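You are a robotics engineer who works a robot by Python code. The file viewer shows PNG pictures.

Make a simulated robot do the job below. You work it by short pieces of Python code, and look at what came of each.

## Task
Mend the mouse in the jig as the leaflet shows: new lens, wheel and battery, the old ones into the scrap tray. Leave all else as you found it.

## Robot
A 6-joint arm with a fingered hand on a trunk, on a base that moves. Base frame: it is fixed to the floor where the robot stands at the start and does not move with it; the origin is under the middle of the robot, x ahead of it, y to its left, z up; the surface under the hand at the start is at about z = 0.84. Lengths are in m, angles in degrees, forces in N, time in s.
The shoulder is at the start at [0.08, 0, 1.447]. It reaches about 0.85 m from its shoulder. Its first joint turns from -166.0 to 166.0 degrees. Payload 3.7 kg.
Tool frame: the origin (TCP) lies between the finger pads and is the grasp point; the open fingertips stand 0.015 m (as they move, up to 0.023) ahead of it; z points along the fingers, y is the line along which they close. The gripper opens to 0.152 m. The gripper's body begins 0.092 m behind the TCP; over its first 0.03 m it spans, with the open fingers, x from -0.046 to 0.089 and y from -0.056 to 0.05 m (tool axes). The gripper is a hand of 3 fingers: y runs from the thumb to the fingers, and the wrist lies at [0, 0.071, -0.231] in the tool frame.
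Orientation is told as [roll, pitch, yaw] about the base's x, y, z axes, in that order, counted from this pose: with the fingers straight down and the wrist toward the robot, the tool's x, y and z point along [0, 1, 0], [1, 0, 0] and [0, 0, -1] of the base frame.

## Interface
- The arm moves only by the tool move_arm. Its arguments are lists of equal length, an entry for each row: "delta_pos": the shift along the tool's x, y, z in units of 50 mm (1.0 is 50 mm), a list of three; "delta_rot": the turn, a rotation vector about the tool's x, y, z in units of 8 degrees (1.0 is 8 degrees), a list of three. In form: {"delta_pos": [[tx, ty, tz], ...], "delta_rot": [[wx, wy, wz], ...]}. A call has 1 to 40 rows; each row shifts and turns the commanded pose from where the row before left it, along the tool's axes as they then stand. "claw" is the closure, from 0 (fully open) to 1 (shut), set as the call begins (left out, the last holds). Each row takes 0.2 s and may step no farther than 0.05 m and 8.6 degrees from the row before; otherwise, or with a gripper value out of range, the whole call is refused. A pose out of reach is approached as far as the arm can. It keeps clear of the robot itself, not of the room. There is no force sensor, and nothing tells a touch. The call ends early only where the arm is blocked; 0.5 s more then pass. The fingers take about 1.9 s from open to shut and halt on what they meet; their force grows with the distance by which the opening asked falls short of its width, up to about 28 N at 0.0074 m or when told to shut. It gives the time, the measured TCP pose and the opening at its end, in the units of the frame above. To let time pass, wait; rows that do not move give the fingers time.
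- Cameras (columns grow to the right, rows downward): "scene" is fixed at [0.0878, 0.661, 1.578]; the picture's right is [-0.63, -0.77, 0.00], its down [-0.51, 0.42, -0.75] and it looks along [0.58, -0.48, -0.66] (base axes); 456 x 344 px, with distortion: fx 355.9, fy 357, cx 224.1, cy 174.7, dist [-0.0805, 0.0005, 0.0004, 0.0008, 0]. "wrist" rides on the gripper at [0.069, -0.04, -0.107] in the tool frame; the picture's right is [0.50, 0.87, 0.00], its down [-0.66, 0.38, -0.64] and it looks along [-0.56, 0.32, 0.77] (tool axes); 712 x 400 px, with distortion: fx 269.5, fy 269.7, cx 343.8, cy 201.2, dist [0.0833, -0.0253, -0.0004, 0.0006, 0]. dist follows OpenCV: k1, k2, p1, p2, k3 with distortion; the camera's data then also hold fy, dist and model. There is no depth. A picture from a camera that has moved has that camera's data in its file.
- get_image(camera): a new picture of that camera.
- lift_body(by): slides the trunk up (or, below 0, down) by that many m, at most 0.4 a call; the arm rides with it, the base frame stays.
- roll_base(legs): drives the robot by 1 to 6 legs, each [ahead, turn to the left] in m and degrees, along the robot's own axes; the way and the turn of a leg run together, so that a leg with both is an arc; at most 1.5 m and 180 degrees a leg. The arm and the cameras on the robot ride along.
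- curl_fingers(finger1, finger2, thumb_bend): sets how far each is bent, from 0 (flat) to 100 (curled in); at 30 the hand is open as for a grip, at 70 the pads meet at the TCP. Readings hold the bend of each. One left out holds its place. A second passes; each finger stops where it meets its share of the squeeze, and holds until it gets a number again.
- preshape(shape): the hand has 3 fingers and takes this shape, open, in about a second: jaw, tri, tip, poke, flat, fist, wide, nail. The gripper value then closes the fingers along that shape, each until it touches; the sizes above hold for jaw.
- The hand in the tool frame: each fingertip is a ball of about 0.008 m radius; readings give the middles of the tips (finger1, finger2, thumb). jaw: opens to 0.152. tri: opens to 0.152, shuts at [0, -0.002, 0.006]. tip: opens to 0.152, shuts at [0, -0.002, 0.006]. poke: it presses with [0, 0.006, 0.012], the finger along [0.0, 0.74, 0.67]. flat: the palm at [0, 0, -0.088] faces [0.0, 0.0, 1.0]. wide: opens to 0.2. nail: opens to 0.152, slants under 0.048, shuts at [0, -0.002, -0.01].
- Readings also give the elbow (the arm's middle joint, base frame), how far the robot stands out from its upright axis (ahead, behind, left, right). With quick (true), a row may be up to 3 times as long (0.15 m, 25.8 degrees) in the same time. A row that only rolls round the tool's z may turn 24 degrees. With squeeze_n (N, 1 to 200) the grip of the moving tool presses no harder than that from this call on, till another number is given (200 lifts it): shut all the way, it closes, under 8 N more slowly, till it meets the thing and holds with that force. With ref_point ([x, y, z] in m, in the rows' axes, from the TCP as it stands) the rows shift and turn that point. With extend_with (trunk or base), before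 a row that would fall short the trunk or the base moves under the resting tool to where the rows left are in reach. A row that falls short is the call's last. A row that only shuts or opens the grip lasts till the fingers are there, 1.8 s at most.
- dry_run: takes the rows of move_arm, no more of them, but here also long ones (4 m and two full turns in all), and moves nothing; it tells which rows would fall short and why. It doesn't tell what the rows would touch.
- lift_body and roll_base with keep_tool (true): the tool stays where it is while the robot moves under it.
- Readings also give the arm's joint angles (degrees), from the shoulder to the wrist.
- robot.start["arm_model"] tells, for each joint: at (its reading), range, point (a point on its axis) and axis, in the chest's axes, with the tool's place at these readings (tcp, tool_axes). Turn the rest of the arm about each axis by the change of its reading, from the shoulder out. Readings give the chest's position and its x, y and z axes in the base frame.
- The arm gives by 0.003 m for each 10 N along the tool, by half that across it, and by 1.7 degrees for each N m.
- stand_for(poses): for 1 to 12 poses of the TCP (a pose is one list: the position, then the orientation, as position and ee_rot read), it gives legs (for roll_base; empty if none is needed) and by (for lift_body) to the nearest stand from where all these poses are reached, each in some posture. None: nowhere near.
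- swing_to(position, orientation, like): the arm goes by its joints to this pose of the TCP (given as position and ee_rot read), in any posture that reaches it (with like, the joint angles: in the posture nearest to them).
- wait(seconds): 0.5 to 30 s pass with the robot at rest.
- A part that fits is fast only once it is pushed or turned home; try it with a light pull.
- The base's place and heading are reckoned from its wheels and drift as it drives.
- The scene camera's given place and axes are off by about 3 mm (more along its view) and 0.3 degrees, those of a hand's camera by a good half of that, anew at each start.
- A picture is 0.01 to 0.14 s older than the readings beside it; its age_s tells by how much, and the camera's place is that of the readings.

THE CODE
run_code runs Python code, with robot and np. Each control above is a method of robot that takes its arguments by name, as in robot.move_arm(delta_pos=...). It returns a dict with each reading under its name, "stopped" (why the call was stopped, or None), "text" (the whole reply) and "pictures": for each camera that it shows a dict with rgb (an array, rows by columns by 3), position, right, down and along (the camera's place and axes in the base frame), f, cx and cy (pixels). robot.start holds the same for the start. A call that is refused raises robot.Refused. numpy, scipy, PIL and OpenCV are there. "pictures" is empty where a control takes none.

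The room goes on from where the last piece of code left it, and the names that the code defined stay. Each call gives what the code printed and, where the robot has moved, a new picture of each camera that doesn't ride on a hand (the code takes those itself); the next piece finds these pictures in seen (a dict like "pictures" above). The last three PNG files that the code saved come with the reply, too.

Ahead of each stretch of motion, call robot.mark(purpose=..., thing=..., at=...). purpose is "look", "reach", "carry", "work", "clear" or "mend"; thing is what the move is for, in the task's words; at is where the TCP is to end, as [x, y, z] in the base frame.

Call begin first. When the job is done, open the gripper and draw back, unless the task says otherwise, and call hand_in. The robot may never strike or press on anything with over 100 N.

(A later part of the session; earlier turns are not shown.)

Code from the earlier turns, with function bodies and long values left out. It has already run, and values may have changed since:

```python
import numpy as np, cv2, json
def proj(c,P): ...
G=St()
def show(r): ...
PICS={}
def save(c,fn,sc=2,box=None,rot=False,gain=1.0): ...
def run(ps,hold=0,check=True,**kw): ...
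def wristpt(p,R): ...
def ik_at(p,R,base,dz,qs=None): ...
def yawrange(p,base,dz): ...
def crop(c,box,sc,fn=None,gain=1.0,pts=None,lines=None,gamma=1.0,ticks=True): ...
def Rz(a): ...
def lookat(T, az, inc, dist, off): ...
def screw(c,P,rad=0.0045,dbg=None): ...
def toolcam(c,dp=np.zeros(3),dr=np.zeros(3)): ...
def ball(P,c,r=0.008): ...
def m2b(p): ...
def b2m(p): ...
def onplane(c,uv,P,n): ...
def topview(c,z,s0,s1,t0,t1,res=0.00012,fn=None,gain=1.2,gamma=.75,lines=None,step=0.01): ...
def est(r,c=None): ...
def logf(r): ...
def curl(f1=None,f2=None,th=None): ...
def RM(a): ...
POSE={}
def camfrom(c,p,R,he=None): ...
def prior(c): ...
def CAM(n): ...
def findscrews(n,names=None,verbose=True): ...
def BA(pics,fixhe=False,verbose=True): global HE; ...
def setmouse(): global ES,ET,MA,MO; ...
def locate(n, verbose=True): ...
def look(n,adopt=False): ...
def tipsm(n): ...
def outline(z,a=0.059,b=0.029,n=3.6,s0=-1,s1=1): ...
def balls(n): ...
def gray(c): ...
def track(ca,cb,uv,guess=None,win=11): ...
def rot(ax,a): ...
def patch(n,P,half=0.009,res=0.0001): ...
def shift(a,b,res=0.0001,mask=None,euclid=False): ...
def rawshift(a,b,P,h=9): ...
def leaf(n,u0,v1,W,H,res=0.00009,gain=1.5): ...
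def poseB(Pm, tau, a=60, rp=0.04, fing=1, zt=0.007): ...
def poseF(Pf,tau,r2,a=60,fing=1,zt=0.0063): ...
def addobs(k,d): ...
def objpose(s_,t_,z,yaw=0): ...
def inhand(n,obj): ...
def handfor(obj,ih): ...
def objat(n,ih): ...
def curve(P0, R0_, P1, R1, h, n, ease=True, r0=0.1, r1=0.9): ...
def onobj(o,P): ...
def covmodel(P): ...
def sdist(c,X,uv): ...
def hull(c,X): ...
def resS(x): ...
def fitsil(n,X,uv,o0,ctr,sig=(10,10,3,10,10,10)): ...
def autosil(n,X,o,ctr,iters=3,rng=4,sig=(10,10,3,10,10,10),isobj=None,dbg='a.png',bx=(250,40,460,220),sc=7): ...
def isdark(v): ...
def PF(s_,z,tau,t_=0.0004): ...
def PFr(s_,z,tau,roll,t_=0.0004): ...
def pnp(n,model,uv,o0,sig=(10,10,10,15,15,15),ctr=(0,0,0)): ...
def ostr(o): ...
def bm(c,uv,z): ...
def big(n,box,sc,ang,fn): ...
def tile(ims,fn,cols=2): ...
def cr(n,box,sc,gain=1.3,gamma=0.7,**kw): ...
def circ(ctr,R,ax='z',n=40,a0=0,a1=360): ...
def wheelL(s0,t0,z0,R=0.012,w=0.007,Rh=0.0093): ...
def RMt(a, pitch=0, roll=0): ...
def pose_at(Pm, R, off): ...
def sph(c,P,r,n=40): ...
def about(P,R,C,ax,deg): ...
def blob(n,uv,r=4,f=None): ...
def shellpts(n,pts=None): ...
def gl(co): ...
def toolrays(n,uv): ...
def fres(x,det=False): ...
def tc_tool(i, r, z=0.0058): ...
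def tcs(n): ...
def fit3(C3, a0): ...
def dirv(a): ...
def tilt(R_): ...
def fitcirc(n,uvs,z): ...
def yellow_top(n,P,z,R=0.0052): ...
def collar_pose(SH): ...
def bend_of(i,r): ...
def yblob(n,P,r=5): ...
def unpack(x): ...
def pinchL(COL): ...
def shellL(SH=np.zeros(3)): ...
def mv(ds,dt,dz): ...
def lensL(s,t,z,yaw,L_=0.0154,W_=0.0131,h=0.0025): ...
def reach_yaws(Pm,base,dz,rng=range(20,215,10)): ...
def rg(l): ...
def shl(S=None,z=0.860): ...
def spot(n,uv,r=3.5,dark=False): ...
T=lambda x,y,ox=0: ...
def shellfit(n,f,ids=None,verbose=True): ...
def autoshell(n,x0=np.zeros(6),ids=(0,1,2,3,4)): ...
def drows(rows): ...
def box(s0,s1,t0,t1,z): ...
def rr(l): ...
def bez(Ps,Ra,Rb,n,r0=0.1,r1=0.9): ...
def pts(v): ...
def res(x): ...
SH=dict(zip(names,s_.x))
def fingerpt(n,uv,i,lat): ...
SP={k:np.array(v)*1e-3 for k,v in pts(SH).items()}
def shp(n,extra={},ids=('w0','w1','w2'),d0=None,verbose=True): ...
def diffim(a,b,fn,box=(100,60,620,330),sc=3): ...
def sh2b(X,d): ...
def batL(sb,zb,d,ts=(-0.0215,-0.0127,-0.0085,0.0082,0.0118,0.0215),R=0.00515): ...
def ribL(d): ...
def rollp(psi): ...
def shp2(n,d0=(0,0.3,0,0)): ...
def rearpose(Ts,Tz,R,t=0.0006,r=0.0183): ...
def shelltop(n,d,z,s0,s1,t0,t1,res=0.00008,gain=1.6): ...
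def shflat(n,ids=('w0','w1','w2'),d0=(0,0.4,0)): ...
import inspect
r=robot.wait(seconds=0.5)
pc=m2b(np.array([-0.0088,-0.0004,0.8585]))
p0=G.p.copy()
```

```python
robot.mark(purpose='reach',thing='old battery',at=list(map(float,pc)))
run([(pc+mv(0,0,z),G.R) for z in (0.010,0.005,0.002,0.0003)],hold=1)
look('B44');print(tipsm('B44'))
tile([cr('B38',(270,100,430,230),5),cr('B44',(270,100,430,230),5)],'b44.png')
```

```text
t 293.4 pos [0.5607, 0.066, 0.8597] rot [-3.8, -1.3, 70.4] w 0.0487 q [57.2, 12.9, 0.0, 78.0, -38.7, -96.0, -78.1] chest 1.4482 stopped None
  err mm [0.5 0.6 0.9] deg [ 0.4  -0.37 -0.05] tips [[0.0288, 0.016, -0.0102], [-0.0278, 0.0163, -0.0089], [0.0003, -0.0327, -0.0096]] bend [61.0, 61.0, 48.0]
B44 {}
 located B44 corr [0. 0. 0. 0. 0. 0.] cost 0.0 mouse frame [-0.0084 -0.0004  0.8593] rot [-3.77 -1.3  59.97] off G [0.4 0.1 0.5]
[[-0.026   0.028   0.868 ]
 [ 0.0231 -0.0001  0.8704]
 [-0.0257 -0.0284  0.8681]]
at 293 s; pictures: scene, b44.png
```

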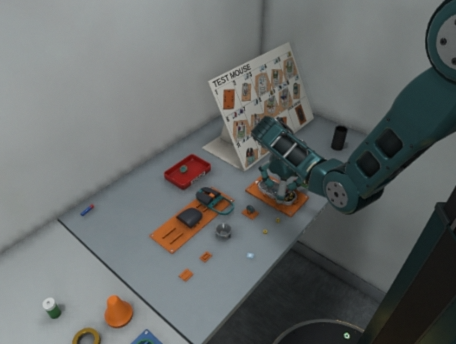

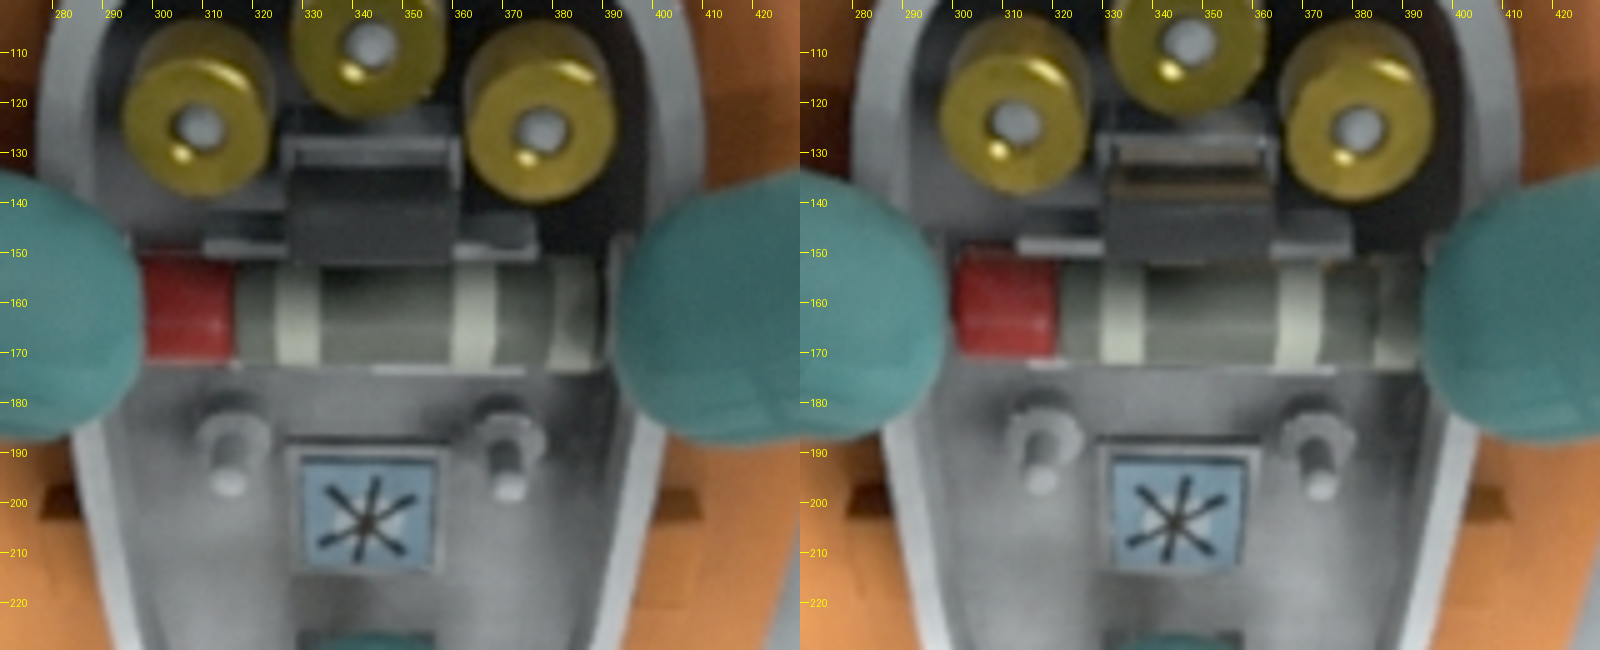

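```python
robot.mark(purpose='reach',thing='old battery',at=list(map(float,G.p)))
run([],hold=8,claw=1.0,squeeze_n=4)
look('B45');print(tipsm('B45'))
r=robot.wait(seconds=1.5);G.last=r;print(r['clock'],r['fingertips'],r['position'])
look('B46');print(tipsm('B46'))
tile([cr('B45',(270,100,430,230),5),cr('B46',(270,100,430,230),5)],'b46.png')
```

```text
t 295.5 pos [0.5602, 0.0663, 0.8594] rot [-3.6, -1.1, 70.3] w 0.035 q [57.1, 12.8, 0.0, 78.0, -38.7, -96.0, -78.1] chest 1.4482 stopped None
  err mm [-0.   0.9  0.6] deg [ 0.28 -0.12 -0.15] tips [[0.026, 0.0151, -0.0102], [-0.005, 0.003, -0.0115], [0.0001, -0.0303, -0.0087]] bend [63.0, 76.0, 48.0]
B45 {'jRR': array([-0.5, -1.6])}
 located B45 corr [ 0.4  0.1  0.1 -0.  -0.   0.1] cost 0.5 mouse frame [-0.0086 -0.      0.859 ] rot [-3.65 -1.19 59.94] off G [0.1 0.4 0.2]
[[-0.0242  0.0262  0.8678]
 [-0.0036  0.0002  0.8708]
 [-0.0244 -0.0261  0.867 ]]
297.0 [[0.0148, 0.0095, -0.01], [-0.0044, 0.0018, -0.0099], [-0.0008, -0.0326, -0.0088]] [0.5609, 0.0662, 0.8598]
B46 {}
 located B46 corr [0. 0. 0. 0. 0. 0.] cost 0.0 mouse frame [-0.0077 -0.0001  0.8595] rot [-3.8  -1.19 59.86] off G [1.1 0.5 0.7]
[[-0.0163  0.0157  0.8687]
 [-0.0036 -0.0006  0.8697]
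 [-0.0239 -0.0285  0.8677]]
at 297 s; pictures: scene, b46.png
```

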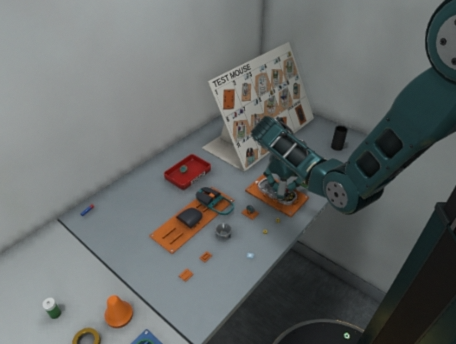

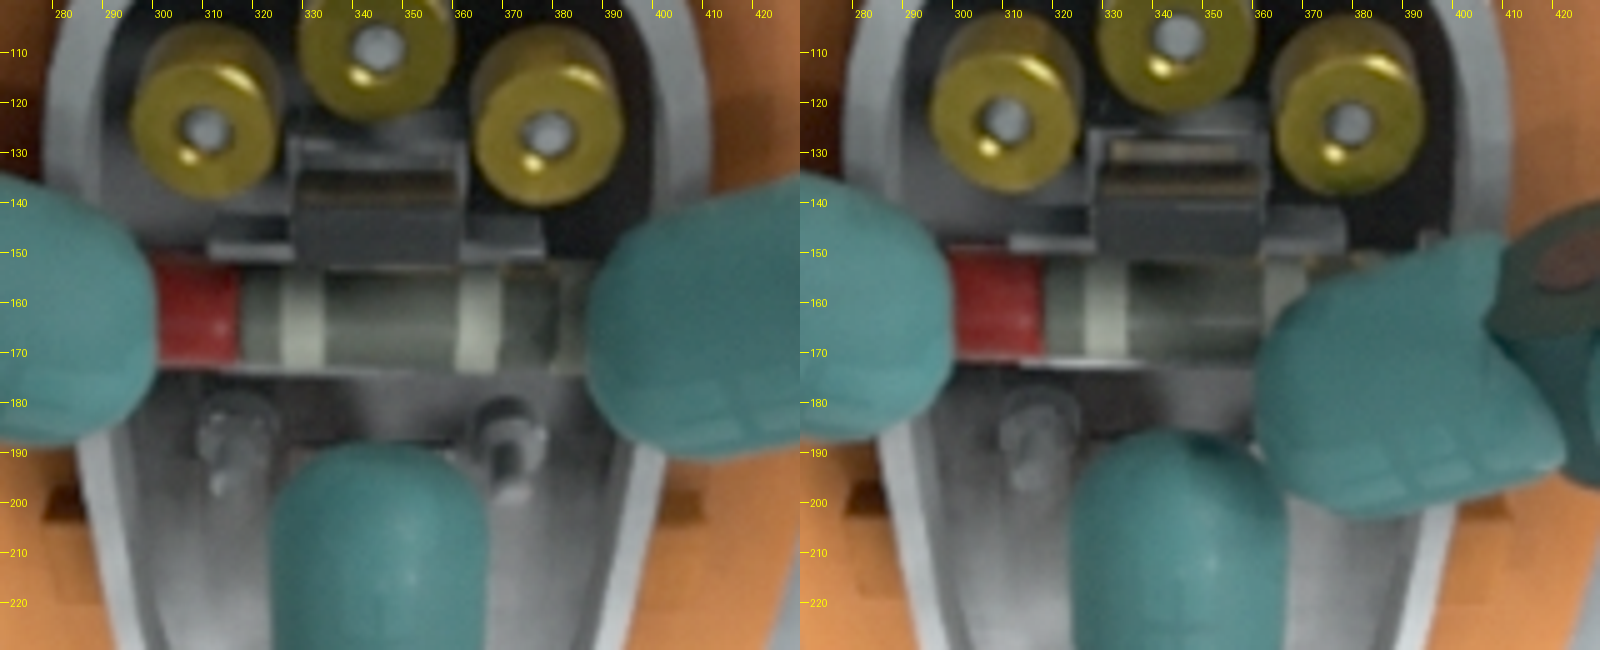

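```python
ks=[k for k in PICS if k in POSE]
print(len(ks), ks[-110:])
for k in ks:
    if k.startswith('B') or k.startswith('b'):
        try:
            p,R=POSE[k]
            T=tipsm(k)*1000
            print(k,np.round(b2m(p)*1000,1),'| f1',np.round(T[0],1),'f2',np.round(T[1],1),'th',np.round(T[2],1))
        except Exception as e: print(k,e)
print(PICS['B46'].keys())
print(SP); print(SH.keys() if hasattr(SH,'keys') else SH)
```

```text
175 ['K0', 'K1', 'K2', 'K3', 'K4', 'K5', 'K6', 'K7', 'K8', 'K9', 'K10', 'K11', 'K12', 'K13', 'K14', 'K15', 'K16', 'K17', 'N0', 'N1', 'N2', 'N3', 'N4', 'N5', 'N6', 'N7', 'P0', 'P1', 'P2', 'P3', 'P4', 'P5', 'P6', 'P7', 'P8', 'P9', 'P10', 'P11', 'P12', 'P13', 'Q0', 'Q1', 'Q2', 'Q3', 'Q4', 'Q5', 'Q6', 'Q7', 'Q8', 'Q9', 'R0', 'R1', 'R2', 'R3', 'R4', 'R5', 'R6', 'R7', 'W0', 'W1', 'W2', 'W3', 'W4', 'B0', 'B1', 'B2', 'B3', 'B4', 'B5', 'B6', 'B7', 'B8', 'B9', 'B10', 'B11', 'B12', 'B13', 'B14', 'B15', 'B16', 'B17', 'B18', 'B19', 'B20', 'B21', 'B22', 'B23', 'B24', 'B25', 'B26', 'B27', 'B28', 'B29', 'B30', 'B31', 'B32', 'B33', 'B34', 'B35', 'B36', 'B37', 'B38', 'B39', 'B40', 'B41', 'B42', 'B43', 'B44', 'B45', 'B46']
B0 [-21.2   0.7 875.6] | f1 [-31.7  18.5 885.4] f2 [ -0.4   1.2 885.4] th [-31.6 -17.3 884.9]
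B1 [-19.6  -1.5 858.8] | f1 [-30.1  16.4 868.7] f2 [  1.1  -1.2 868.7] th [-30.2 -19.5 867.9]
B2 [-19.9   0.1 857.8] | f1 [-30.3  18.  867.7] f2 [  0.9   0.5 867.8] th [-30.5 -17.9 867. ]
B3 [-19.7   0.1 858.4] | f1 [-26.8  12.9 867.8] f2 [-12.4   0.4 868.4] th [-28.1 -14.9 868.7]
B4 [-20.2  -0.7 863.6] | f1 [-24.5   6.  872.1] f2 [-13.5  -1.6 871.4] th [-23.9  -7.2 871.6]
B5 [-19.8   0.4 858.1] | f1 [-29.7  18.2 868.3] f2 [ -0.9   0.3 867.4] th [-30.4 -17.  869.1]
B6 [-20.6   0.4 858.3] | f1 [-31.3  18.7 867.6] f2 [ -1.8   0.3 867.6] th [-30.9 -17.4 867.6]
B7 [-18.    0.7 858.5] | f1 [-27.   15.4 869.6] f2 [ -0.8   1.1 868.1] th [-26.3 -14.3 869.4]
B8 [-11.5   1.4 861.6] | f1 [-20.9  17.8 871.9] f2 [  5.6   1.8 871.3] th [-20.  -15.4 870.4]
B9 [-21.6   0.1 856.4] | f1 [-30.4  17.8 867.2] f2 [ -0.8   0.2 863.4] th [-31.1 -16.2 866.4]
B10 [-23.   -0.1 856.7] | f1 [-30.6  13.9 867.7] f2 [ -8.6   0.5 866. ] th [-30.  -14.4 867.2]
B11 [-21.1   0.2 857.4] | f1 [-31.2  18.8 867.4] f2 [ -4.5   0.4 867.1] th [-30.3 -16.1 866.6]
B12 [-22.3   0.1 857.3] | f1 [-30.7  15.6 866.8] f2 [-13.5   0.1 869.2] th [-29.2 -13.5 867.6]
B13 [-18.    1.  895.8] | f1 [-54.4  63.6 892.3] f2 [ 51.9   1.1 875.8] th [-54.7 -59.  890.2]
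B14 [-18.6   0.6 895.5] | f1 [-32.8  25.9 892.7] f2 [ -3.4   0.2 886.3] th [-38.3 -32.2 893.8]
B15 [-19.3  -0.3 880.7] | f1 [-31.   18.  876.4] f2 [ -4.8  -0.5 871.6] th [-30.7 -18.2 876.2]
B16 [-19.2   0.2 871.5] | f1 [-29.2  17.9 867.1] f2 [ -6.8  -0.2 863.1] th [-30.5 -17.7 867. ]
B17 [-18.9  -0.1 871.8] | f1 [-29.   17.6 867.5] f2 [ -6.6  -0.5 863.4] th [-30.3 -17.9 867.4]
B18 [-17.   -0.1 870.4] | f1 [-29.4  20.1 866.6] f2 [ -9.6  -0.4 865. ] th [-28.3 -18.  865.9]
B19 [-17.9  -0.  874.7] | f1 [-33.1  25.  871. ] f2 [-16.5   0.2 872.4] th [-28.6 -17.1 869.7]
B20 [-17.7  -0.1 877.5] | f1 [-28.3  16.2 873.8] f2 [  4.    0.3 866.9] th [-27.4 -15.7 873.8]
B21 [-19.9   1.  875.3] | f1 [-28.7  16.7 867.1] f2 [  5.6   1.1 870.3] th [-28.5 -15.3 868.1]
B22 [-12.6   0.6 878.3] | f1 [-20.5  15.9 872.3] f2 [ 12.9   0.7 873.4] th [-21.5 -15.  872.1]
B23 [-18.3   1.1 872.2] | f1 [-28.6  16.9 867.6] f2 [ -2.9   1.1 863.2] th [-28.7 -15.8 867.3]
B24 [-18.    1.1 872.4] | f1 [-28.6  18.2 866.7] f2 [-11.2   1.3 864.1] th [-28.3 -15.8 867.5]
B25 [-17.6   1.1 871.8] | f1 [-28.   18.2 867.5] f2 [-11.    1.  865.6] th [-27.1 -14.3 867.6]
B26 [-18.5   0.3 877.9] | f1 [-28.8  17.3 875.2] f2 [-13.5  -0.1 874.2] th [-27.6 -14.2 872.9]
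B27 [ -8.2   0.5 893.5] | f1 [-26.8  31.7 897.4] f2 [ 28.8   0.4 898.4] th [-25.5 -30.9 897.7]
B28 [ -9.4   0.5 867.9] | f1 [-25.9  28.3 878.7] f2 [ 22.9   0.2 877.8] th [-25.7 -27.9 877.1]
B29 [ -8.9   1.3 859.5] | f1 [-26.   29.1 869.4] f2 [ 22.7   0.7 871.7] th [-25.1 -25.8 868.5]
B30 [ -8.9   1.3 859.5] | f1 [-26.   29.1 869.4] f2 [ 22.7   0.7 871.7] th [-25.1 -25.8 868.5]
B31 [ -8.   -1.2 859.1] | f1 [-25.   26.7 868.9] f2 [ 23.6  -1.7 871.2] th [-24.2 -28.2 868. ]
B32 [ -8.3   0.2 858.6] | f1 [-25.4  28.2 868. ] f2 [ 23.3  -0.2 870.8] th [-25.1 -28.2 867.9]
B33 [ -8.5   0.2 858.7] | f1 [-24.1  26.7 867.6] f2 [ 14.1  -0.1 870.2] th [-24.3 -27.2 868.5]
B34 [ -8.6  -0.6 863.6] | f1 [-24.1  26.7 872.1] f2 [ -2.4  -1.6 874.3] th [-26.1 -28.6 872.4]
B35 [ -8.6  -0.6 863.5] | f1 [-24.1  26.7 872.1] f2 [ -2.4  -1.6 874.3] th [-26.1 -28.6 872.4]
B36 [ -8.5  -0.6 863.5] | f1 [-13.   7. 872.] f2 [ -3.2   0.  873.7] th [-24.  -25.7 872.1]
B37 [ -8.5  -0.6 863.5] | f1 [-24.8  26.9 870.8] f2 [ 22.7  -0.8 874. ] th [-26.1 -28.8 872.3]
B38 [ -9.    0.5 859.9] | f1 [-25.4  28.4 867.3] f2 [ 22.2   0.3 870.4] th [-26.6 -27.7 868.6]
B39 [-10.6  -2.  861.7] | f1 [-26.3  25.7 868.6] f2 [ 12.3  -1.8 868.6] th [-24.2 -25.4 868.6]
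B40 [-10.6  -2.  861.7] | f1 [-26.3  25.7 868.6] f2 [ 12.3  -1.8 868.6] th [-24.2 -25.4 868.6]
B41 [-10.2  -1.3 866.1] | f1 [-24.4  23.3 872. ] f2 [  7.   -0.8 867.6] th [-24.4 -24.2 871.7]
B42 [-10.1  -1.4 866. ] | f1 [-24.3  23.2 871.9] f2 [ 10.8  -1.5 865.9] th [-24.4 -24.2 871.5]
B43 [ -8.1   0.2 873.2] | f1 [-24.6  29.6 880.8] f2 [ 23.4   0.5 884.3] th [-25.4 -27.8 882. ]
B44 [ -8.4  -0.4 859.3] | f1 [-26.  28. 868.] f2 [ 23.1  -0.1 870.4] th [-25.7 -28.4 868.1]
B45 [ -8.6  -0.  859. ] | f1 [-24.2  26.2 867.8] f2 [ -3.6   0.2 870.8] th [-24.4 -26.1 867. ]
B46 [ -7.7  -0.1 859.5] | f1 [-16.3  15.7 868.7] f2 [ -3.6  -0.6 869.7] th [-23.9 -28.5 867.7]
dict_keys(['position', 'right', 'down', 'along', 'f', 'cx', 'cy', 'fy', 'dist', 'model', 'age_s', 'rgb', 'tp', 'tR', 'tips'])
{'w0': array([-0.0399, -0.014 ,  0.8592]), 'w1': array([-0.0469,  0.    ,  0.8592]), 'w2': array([-0.0399,  0.014 ,  0.8592]), 'FR': array([-0.0146, -0.0147,  0.8571]), 'FL': array([-0.0146,  0.0147,  0.8571]), 'RR': array([-0.0274, -0.0147,  0.8571]), 'RL': array([-0.0274,  0.0147,  0.8571]), 'pR': array([-0.0029, -0.0141,  0.8622]), 'pL': array([-0.0029,  0.0141,  0.8622]), 'hR': array([-0.0029, -0.0141,  0.8557]), 'hL': array([-0.0029,  0.0141,  0.8557]), 'bL': array([-0.0029,  0.0141,  0.8518]), 'lRR': array([ 0.0008, -0.0068,  0.8542]), 'qRR': array([-0.0007, -0.0084,  0.8534]), 'bRR': array([-0.0007, -0.0084,  0.8518]), 'lFR': array([ 0.0167, -0.0068,  0.8542]), 'qFR': array([ 0.0185, -0.0084,  0.8534]), 'bFR': array([ 0.0185, -0.0084,  0.8518]), 'lFL': array([0.0167, 0.0068, 0.8542]), 'qFL': array([0.0185, 0.0084, 0.8534]), 'bFL': array([0.0185, 0.0084, 0.8518]), 'lRL': array([0.0008, 0.0068, 0.8542]), 'qRL': array([-0.0007,  0.0084,  0.8534]), 'bRL': array([-0.0007,  0.0084,  0.8518])}
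dict_keys(['sw', 'tw', 'zw', 'sw1', 'sf', 'sr', 'tr', 'zr', 'sp', 'tp', 'zp', 'zsh', 'zfl', 'sl', 'tl', 'la', 'lb', 'zl', 'sq', 'qa', 'qb', 'zq'])
at 297 s; pictures: none, as the robot has not moved
```

```python
Rt=RM(120)
pt=m2b(np.array([-0.0015,0.0162,0.8680]))
robot.mark(purpose='mend',thing='old battery',at=list(map(float,pt)))
p0=G.p.copy()
rows=bez([p0,p0+mv(0,0,0.02),pt+mv(0,0,0.016),pt],G.R,Rt,11,r0=0.2,r1=0.85)
print([np.round(b2m(p)*1000,1).tolist() for p,R in rows])
run(rows,hold=1,claw=0.69,squeeze_n=10)
look('B47');print(tipsm('B47'));print(shflat('B47'))
save(PICS['B47'],'b47.png',sc=2,gain=1.3)
```

```text
[[-8.6, -0.0, 863.9], [-8.2, 1.0, 868.2], [-7.5, 2.6, 871.7], [-6.6, 4.6, 874.4], [-5.6, 6.8, 876.3], [-4.7, 9.0, 877.3], [-3.7, 11.2, 877.4], [-2.8, 13.2, 876.5], [-2.1, 14.8, 874.7], [-1.7, 15.8, 871.8], [-1.5, 16.2, 868.0]]
t 300.1 pos [0.5658, 0.0845, 0.8691] rot [-0.3, 0.1, 130.2] w 0.0474 q [57.5, 3.9, 0.0, 91.5, -28.3, -66.5, -132.5] chest 1.4482 stopped None
  err mm [1.4 1.4 1.1] deg [ 0.12 -0.29 -0.19] tips [[0.0265, 0.016, -0.0101], [-0.0273, 0.0164, -0.0096], [-0.0011, -0.0325, -0.0098]] bend [62.0, 62.0, 48.0]
B47 {'jFL': array([-0. ,  0.8])}
 located B47 corr [-0.1 -0.3 -0.4 -0.2  0.3 -0.1] cost 0.8 mouse frame [-0.0004  0.0167  0.8681] rot [ -0.21   0.05 119.74] off G [1.  0.7 0.1]
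[[-0.0314  0.0174  0.8781]
 [ 0.0152  0.0445  0.8778]
 [ 0.0167 -0.011   0.878 ]]
[ 0.4373  0.849   0.     -0.0388]
at 300 s; pictures: scene, b47.png
```

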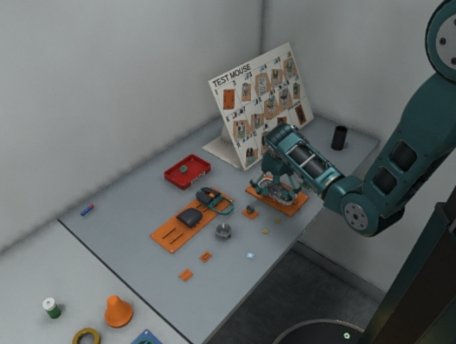

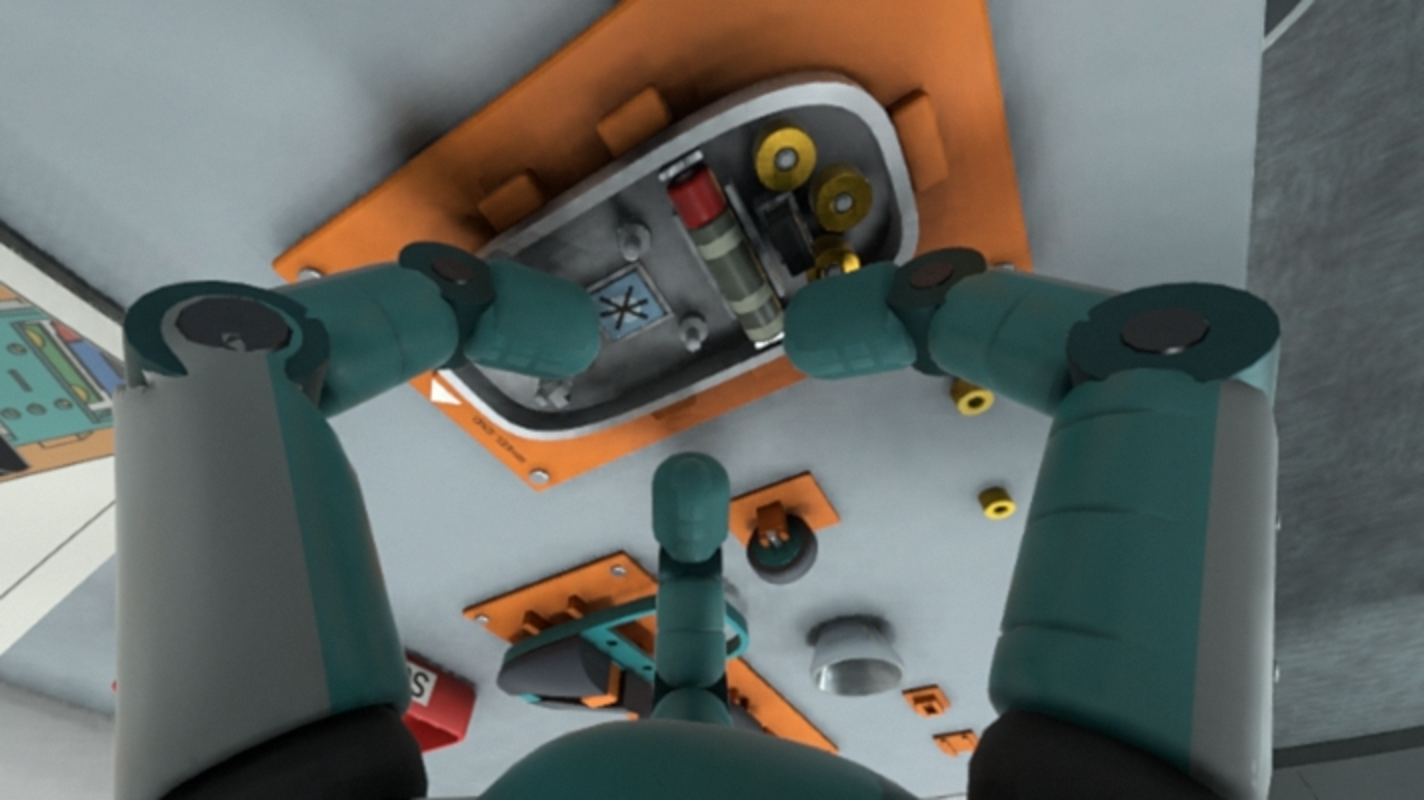

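```python
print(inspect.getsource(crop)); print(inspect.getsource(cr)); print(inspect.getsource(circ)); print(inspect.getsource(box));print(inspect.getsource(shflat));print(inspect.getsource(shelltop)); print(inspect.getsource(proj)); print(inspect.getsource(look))
c=CAM['B47'] if isinstance(CAM,dict) else None
print(type(CAM))
im=cr('B47',(320,60,440,200),8)
tile([im],'b47c.png',cols=1)
```

```text
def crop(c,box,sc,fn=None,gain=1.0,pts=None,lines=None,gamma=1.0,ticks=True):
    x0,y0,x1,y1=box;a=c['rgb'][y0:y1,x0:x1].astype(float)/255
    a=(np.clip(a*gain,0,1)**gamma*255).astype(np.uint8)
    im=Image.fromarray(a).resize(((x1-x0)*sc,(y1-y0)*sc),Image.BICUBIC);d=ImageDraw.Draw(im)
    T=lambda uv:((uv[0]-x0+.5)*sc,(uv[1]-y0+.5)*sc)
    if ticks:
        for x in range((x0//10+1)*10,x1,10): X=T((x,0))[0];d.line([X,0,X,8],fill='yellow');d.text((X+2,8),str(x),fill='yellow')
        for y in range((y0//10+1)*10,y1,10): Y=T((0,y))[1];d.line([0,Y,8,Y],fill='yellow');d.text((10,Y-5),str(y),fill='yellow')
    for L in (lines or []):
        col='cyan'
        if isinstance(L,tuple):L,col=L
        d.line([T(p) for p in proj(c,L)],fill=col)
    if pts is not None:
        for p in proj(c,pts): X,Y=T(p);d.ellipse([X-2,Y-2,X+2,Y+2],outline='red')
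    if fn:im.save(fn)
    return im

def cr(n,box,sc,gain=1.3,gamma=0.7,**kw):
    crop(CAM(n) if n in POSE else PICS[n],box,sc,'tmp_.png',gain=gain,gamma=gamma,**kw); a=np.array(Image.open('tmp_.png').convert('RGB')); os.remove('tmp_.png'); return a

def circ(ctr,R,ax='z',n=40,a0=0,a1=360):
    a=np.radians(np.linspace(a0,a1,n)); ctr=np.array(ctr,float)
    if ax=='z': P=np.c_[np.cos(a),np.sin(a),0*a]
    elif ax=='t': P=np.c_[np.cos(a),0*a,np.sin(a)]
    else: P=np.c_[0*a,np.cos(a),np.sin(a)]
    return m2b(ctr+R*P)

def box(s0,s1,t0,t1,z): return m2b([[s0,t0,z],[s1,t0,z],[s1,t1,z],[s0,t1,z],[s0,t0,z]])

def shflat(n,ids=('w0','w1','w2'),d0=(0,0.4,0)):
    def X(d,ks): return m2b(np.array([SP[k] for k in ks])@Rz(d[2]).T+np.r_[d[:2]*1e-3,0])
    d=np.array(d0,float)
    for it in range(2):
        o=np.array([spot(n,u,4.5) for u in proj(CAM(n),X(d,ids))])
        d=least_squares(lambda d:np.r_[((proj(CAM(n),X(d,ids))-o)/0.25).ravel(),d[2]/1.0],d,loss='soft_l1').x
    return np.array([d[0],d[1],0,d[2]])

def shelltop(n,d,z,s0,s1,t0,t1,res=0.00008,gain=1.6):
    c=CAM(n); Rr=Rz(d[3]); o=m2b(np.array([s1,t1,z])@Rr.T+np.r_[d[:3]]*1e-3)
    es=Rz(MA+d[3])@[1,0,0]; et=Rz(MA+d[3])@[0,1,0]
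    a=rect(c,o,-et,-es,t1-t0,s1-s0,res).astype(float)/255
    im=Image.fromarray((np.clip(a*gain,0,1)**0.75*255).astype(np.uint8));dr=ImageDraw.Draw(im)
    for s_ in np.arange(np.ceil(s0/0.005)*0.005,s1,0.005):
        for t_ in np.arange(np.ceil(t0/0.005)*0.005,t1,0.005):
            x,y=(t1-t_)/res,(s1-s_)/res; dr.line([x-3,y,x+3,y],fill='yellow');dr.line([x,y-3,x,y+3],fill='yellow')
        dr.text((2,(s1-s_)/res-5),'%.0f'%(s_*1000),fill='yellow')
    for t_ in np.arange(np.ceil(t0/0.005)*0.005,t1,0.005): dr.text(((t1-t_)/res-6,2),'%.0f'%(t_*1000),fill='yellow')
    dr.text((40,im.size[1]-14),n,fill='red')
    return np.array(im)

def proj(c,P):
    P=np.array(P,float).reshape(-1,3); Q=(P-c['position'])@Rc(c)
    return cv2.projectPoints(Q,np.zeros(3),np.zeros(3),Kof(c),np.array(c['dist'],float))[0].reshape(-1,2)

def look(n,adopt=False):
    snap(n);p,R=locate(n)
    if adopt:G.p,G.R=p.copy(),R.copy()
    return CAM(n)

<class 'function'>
at 300 s; pictures: b47c.png
```

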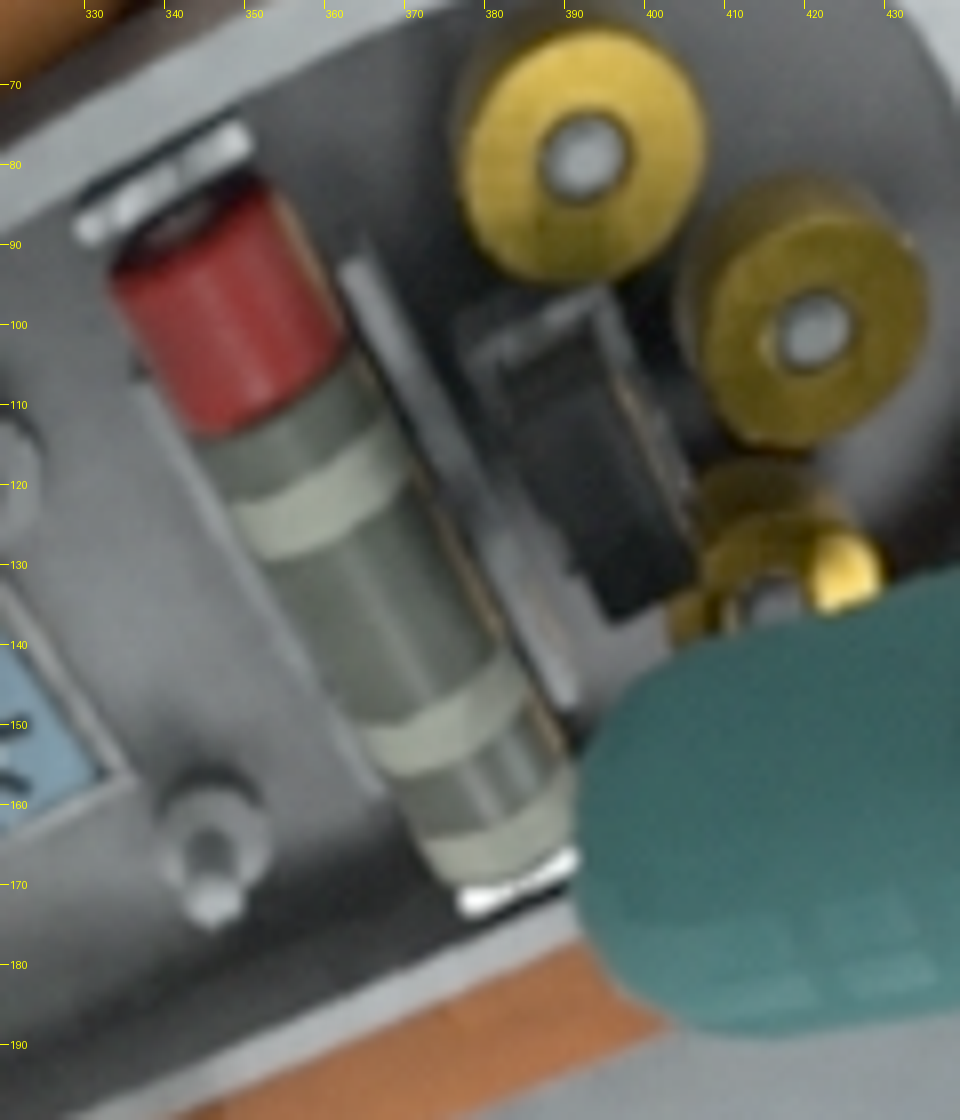

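```python
def shmodel(d=(0,0,0)):
    o=np.array([d[0],d[1],0])*1e-3
    Rr=Rz(d[2])
    def X(P): return m2b(np.array(P,float)@Rr.T+o)
    Ls=[]
    for k in ('w0','w1','w2'):
        a=np.linspace(0,2*np.pi,40); Ls.append(X(SP[k]+0.0062*np.c_[np.cos(a),np.sin(a),0*a]))
    for k in ('pL','pR'):
        a=np.linspace(0,2*np.pi,20); Ls.append(X(SP[k]+0.0015*np.c_[np.cos(a),np.sin(a),0*a]))
    Ls.append(X([SP['FR'],SP['FL']]));Ls.append(X([SP['RR'],SP['RL']]))
    Ls.append(X([SP[k] for k in ('qRR','qFR','qFL','qRL','qRR')]))
    return Ls
def batL(s,t,z,yaw=0,tilt=0,Lh=0.0218,Rb=0.00515):
    ax=np.array([-np.sin(np.radians(yaw))*np.cos(np.radians(tilt)),np.cos(np.radians(yaw))*np.cos(np.radians(tilt)),np.sin(np.radians(tilt))])
    e1=np.cross(ax,[0,0,1]);e1/=np.linalg.norm(e1);e2=np.cross(e1,ax)
    a=np.linspace(0,2*np.pi,30);C=np.array([s,t,z])
    return [(m2b(C+k*ax+Rb*(np.cos(a)[:,None]*e1+np.sin(a)[:,None]*e2)),'red') for k in (-Lh,-Lh+0.0093,Lh)]+[(m2b([C-Lh*ax,C+Lh*ax]),'red')]
T=tipsm('B47')[0]
im=cr('B47',(300,60,440,200),7,lines=shmodel((0,0,0))+batL(-0.0205,0,0.857),pts=m2b([T,T+[0,0,-0.01],T+[0.0043,0,-0.0096-0.01]]))
tile([im],'b47c.png',cols=1)
```

```text
at 300 s; pictures: b47c.png
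```

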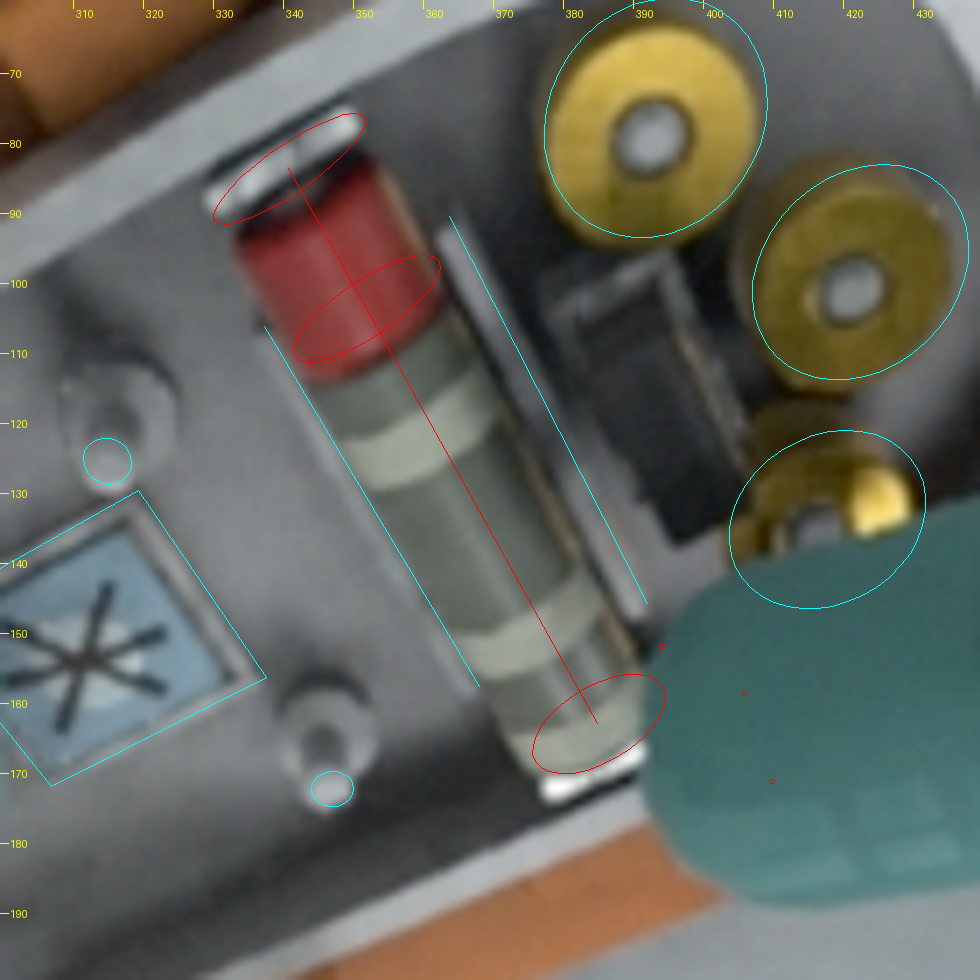

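```python
p0=G.p.copy()
pe=p0+mv(-0.0006,-0.0004,-0.0118)
robot.mark(purpose='reach',thing='old battery',at=list(map(float,pe)))
run([(p0+mv(-0.0006,-0.0004,z),G.R) for z in (-0.004,-0.008,-0.0105,-0.0118)],hold=1)
look('B48');print(tipsm('B48'))
T=tipsm('B48')[0]
im=cr('B48',(300,60,440,200),7,lines=shmodel((0.4,0.6,0))+batL(-0.0203,0.0006,0.857),pts=m2b([T,T+[0.0043,0,-0.0096]]))
tile([im],'b48c.png',cols=1)
```

```text
t 301.1 pos [0.5638, 0.0839, 0.8579] rot [-0.3, 0.1, 130.1] w 0.0479 q [57.5, 4.0, 0.0, 88.9, -28.9, -64.3, -131.0] chest 1.4483 stopped None
  err mm [-0.1  1.3  1.7] deg [ 0.12 -0.29 -0.29] tips [[0.0265, 0.016, -0.0101], [-0.0273, 0.0164, -0.0096], [-0.0011, -0.0325, -0.0098]] bend [62.0, 62.0, 48.0]
B48 {'jFL': array([0.2, 0.6])}
 located B48 corr [ 0.1 -0.2 -0.2 -0.1  0.1 -0.2] cost 0.4 mouse frame [-0.0017  0.0165  0.8563] rot [ -0.29   0.03 119.63] off G [0.3 0.8 0.1]
[[-0.0327  0.0173  0.8662]
 [ 0.0139  0.0442  0.866 ]
 [ 0.0153 -0.0112  0.8661]]
at 301 s; pictures: scene, b48c.png
```

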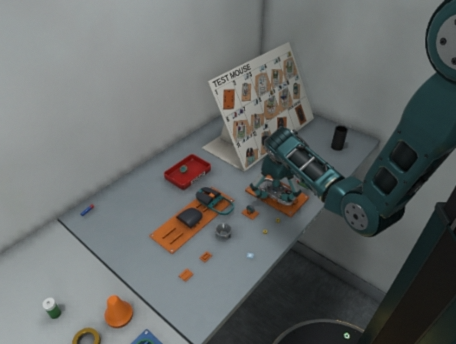

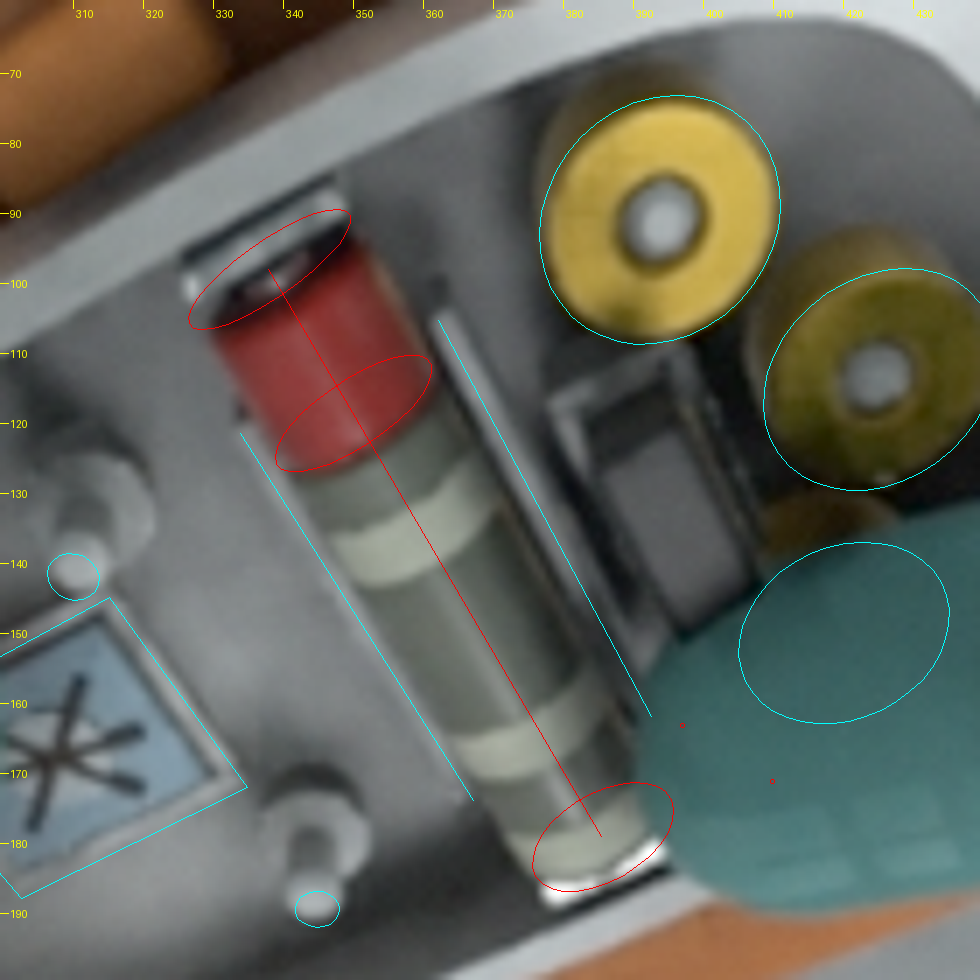

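```python
p0=G.p.copy()
pe=p0+mv(0.0042,-0.0003,-0.0008)
robot.mark(purpose='work',thing='old battery',at=list(map(float,pe)))
run([(p0+mv(0.002,-0.0002,-0.0005),G.R),(pe,G.R)],hold=1)
look('B49');print(tipsm('B49'))
T=tipsm('B49')[0]
im=cr('B49',(300,60,440,200),7,lines=shmodel((0.4,0.6,0))+batL(-0.0203,0.0006,0.857),pts=m2b([T,T+[0.0043,0,-0.0096]]))
tile([im],'b49c.png',cols=1)
```

```text
t 301.8 pos [0.5698, 0.0848, 0.8553] rot [-0.2, 0.0, 130.2] w 0.0481 q [57.3, 4.8, 0.0, 87.7, -29.1, -64.1, -130.7] chest 1.4482 stopped None
  err mm [ 1.7  1.8 -0.1] deg [ 0.13 -0.15 -0.19] tips [[0.0283, 0.0156, -0.0105], [-0.0273, 0.0164, -0.0096], [-0.0011, -0.0325, -0.0098]] bend [62.0, 62.0, 48.0]
B49 {'jFL': array([-0.2,  0.3])}
 located B49 corr [-0.1 -0.  -0.1 -0.1  0.1  0. ] cost 0.1 mouse frame [0.0033 0.0163 0.8553] rot [ -0.17  -0.08 119.73] off G [ 1.1  1.  -0.1]
[[-0.029   0.0158  0.8658]
 [ 0.0189  0.0441  0.8651]
 [ 0.0204 -0.0114  0.8651]]
at 302 s; pictures: scene, b49c.png
```

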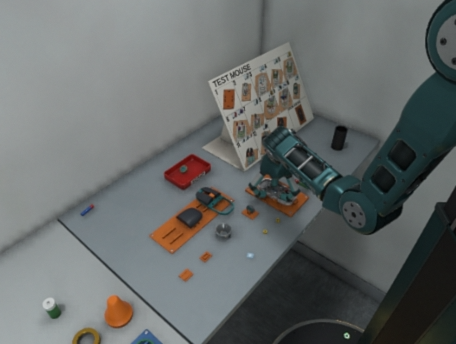

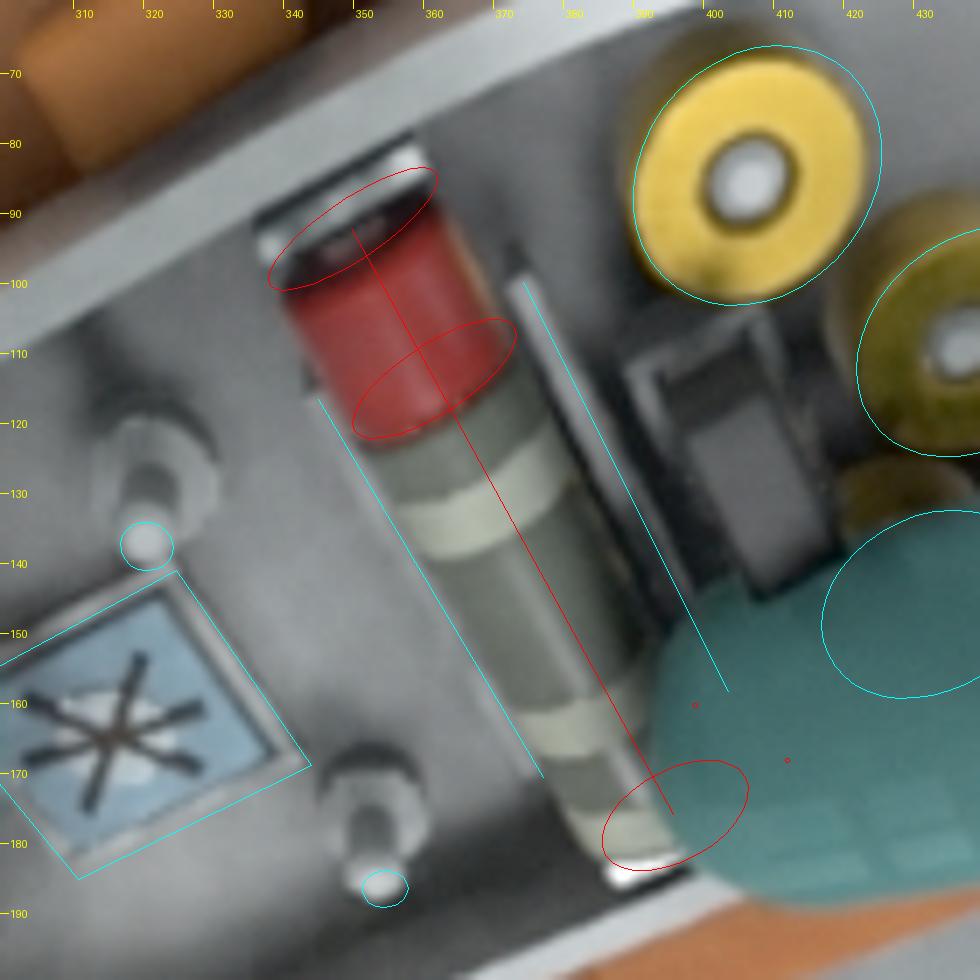

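```python
p0=G.p.copy()
arc=[(0.0002,0.001),(0.0006,0.0023),(0.0012,0.0036),(0.002,0.0048)]
robot.mark(purpose='work',thing='old battery',at=list(map(float,p0+mv(0.002,0,0.0048))))
run([(p0+mv(a,0,b),G.R) for a,b in arc],hold=0)
look('B50');print(tipsm('B50'))
T=tipsm('B50')[0]
im=cr('B50',(300,60,440,200),7,lines=shmodel((0.6,0.6,0))+batL(-0.0201,0.0006,0.857),pts=m2b([T,T+[0.0043,0,-0.0096]]))
tile([im],'b50c.png',cols=1)
```

```text
t 303.2 pos [0.5717, 0.0841, 0.861] rot [-0.3, 0.1, 130.1] w 0.0481 q [57.3, 4.9, 0.0, 88.7, -28.8, -65.0, -131.2] chest 1.4482 stopped None
  err mm [1.6 0.7 0.8] deg [ 0.12 -0.29 -0.29] tips [[0.0283, 0.0156, -0.0105], [-0.0273, 0.0164, -0.0096], [-0.0011, -0.0325, -0.0098]] bend [62.0, 62.0, 48.0]
B50 {'jFL': array([-1. ,  0.6])}
 located B50 corr [-0.5  0.1 -0.3 -0.1  0.2  0.2] cost 1.3 mouse frame [0.0047 0.016  0.8605] rot [ -0.26   0.02 119.66] off G [0.5 0.6 0.3]
[[-0.0276  0.0155  0.8709]
 [ 0.0203  0.0437  0.8703]
 [ 0.0217 -0.0117  0.8704]]
at 303 s; pictures: scene, b50c.png
```

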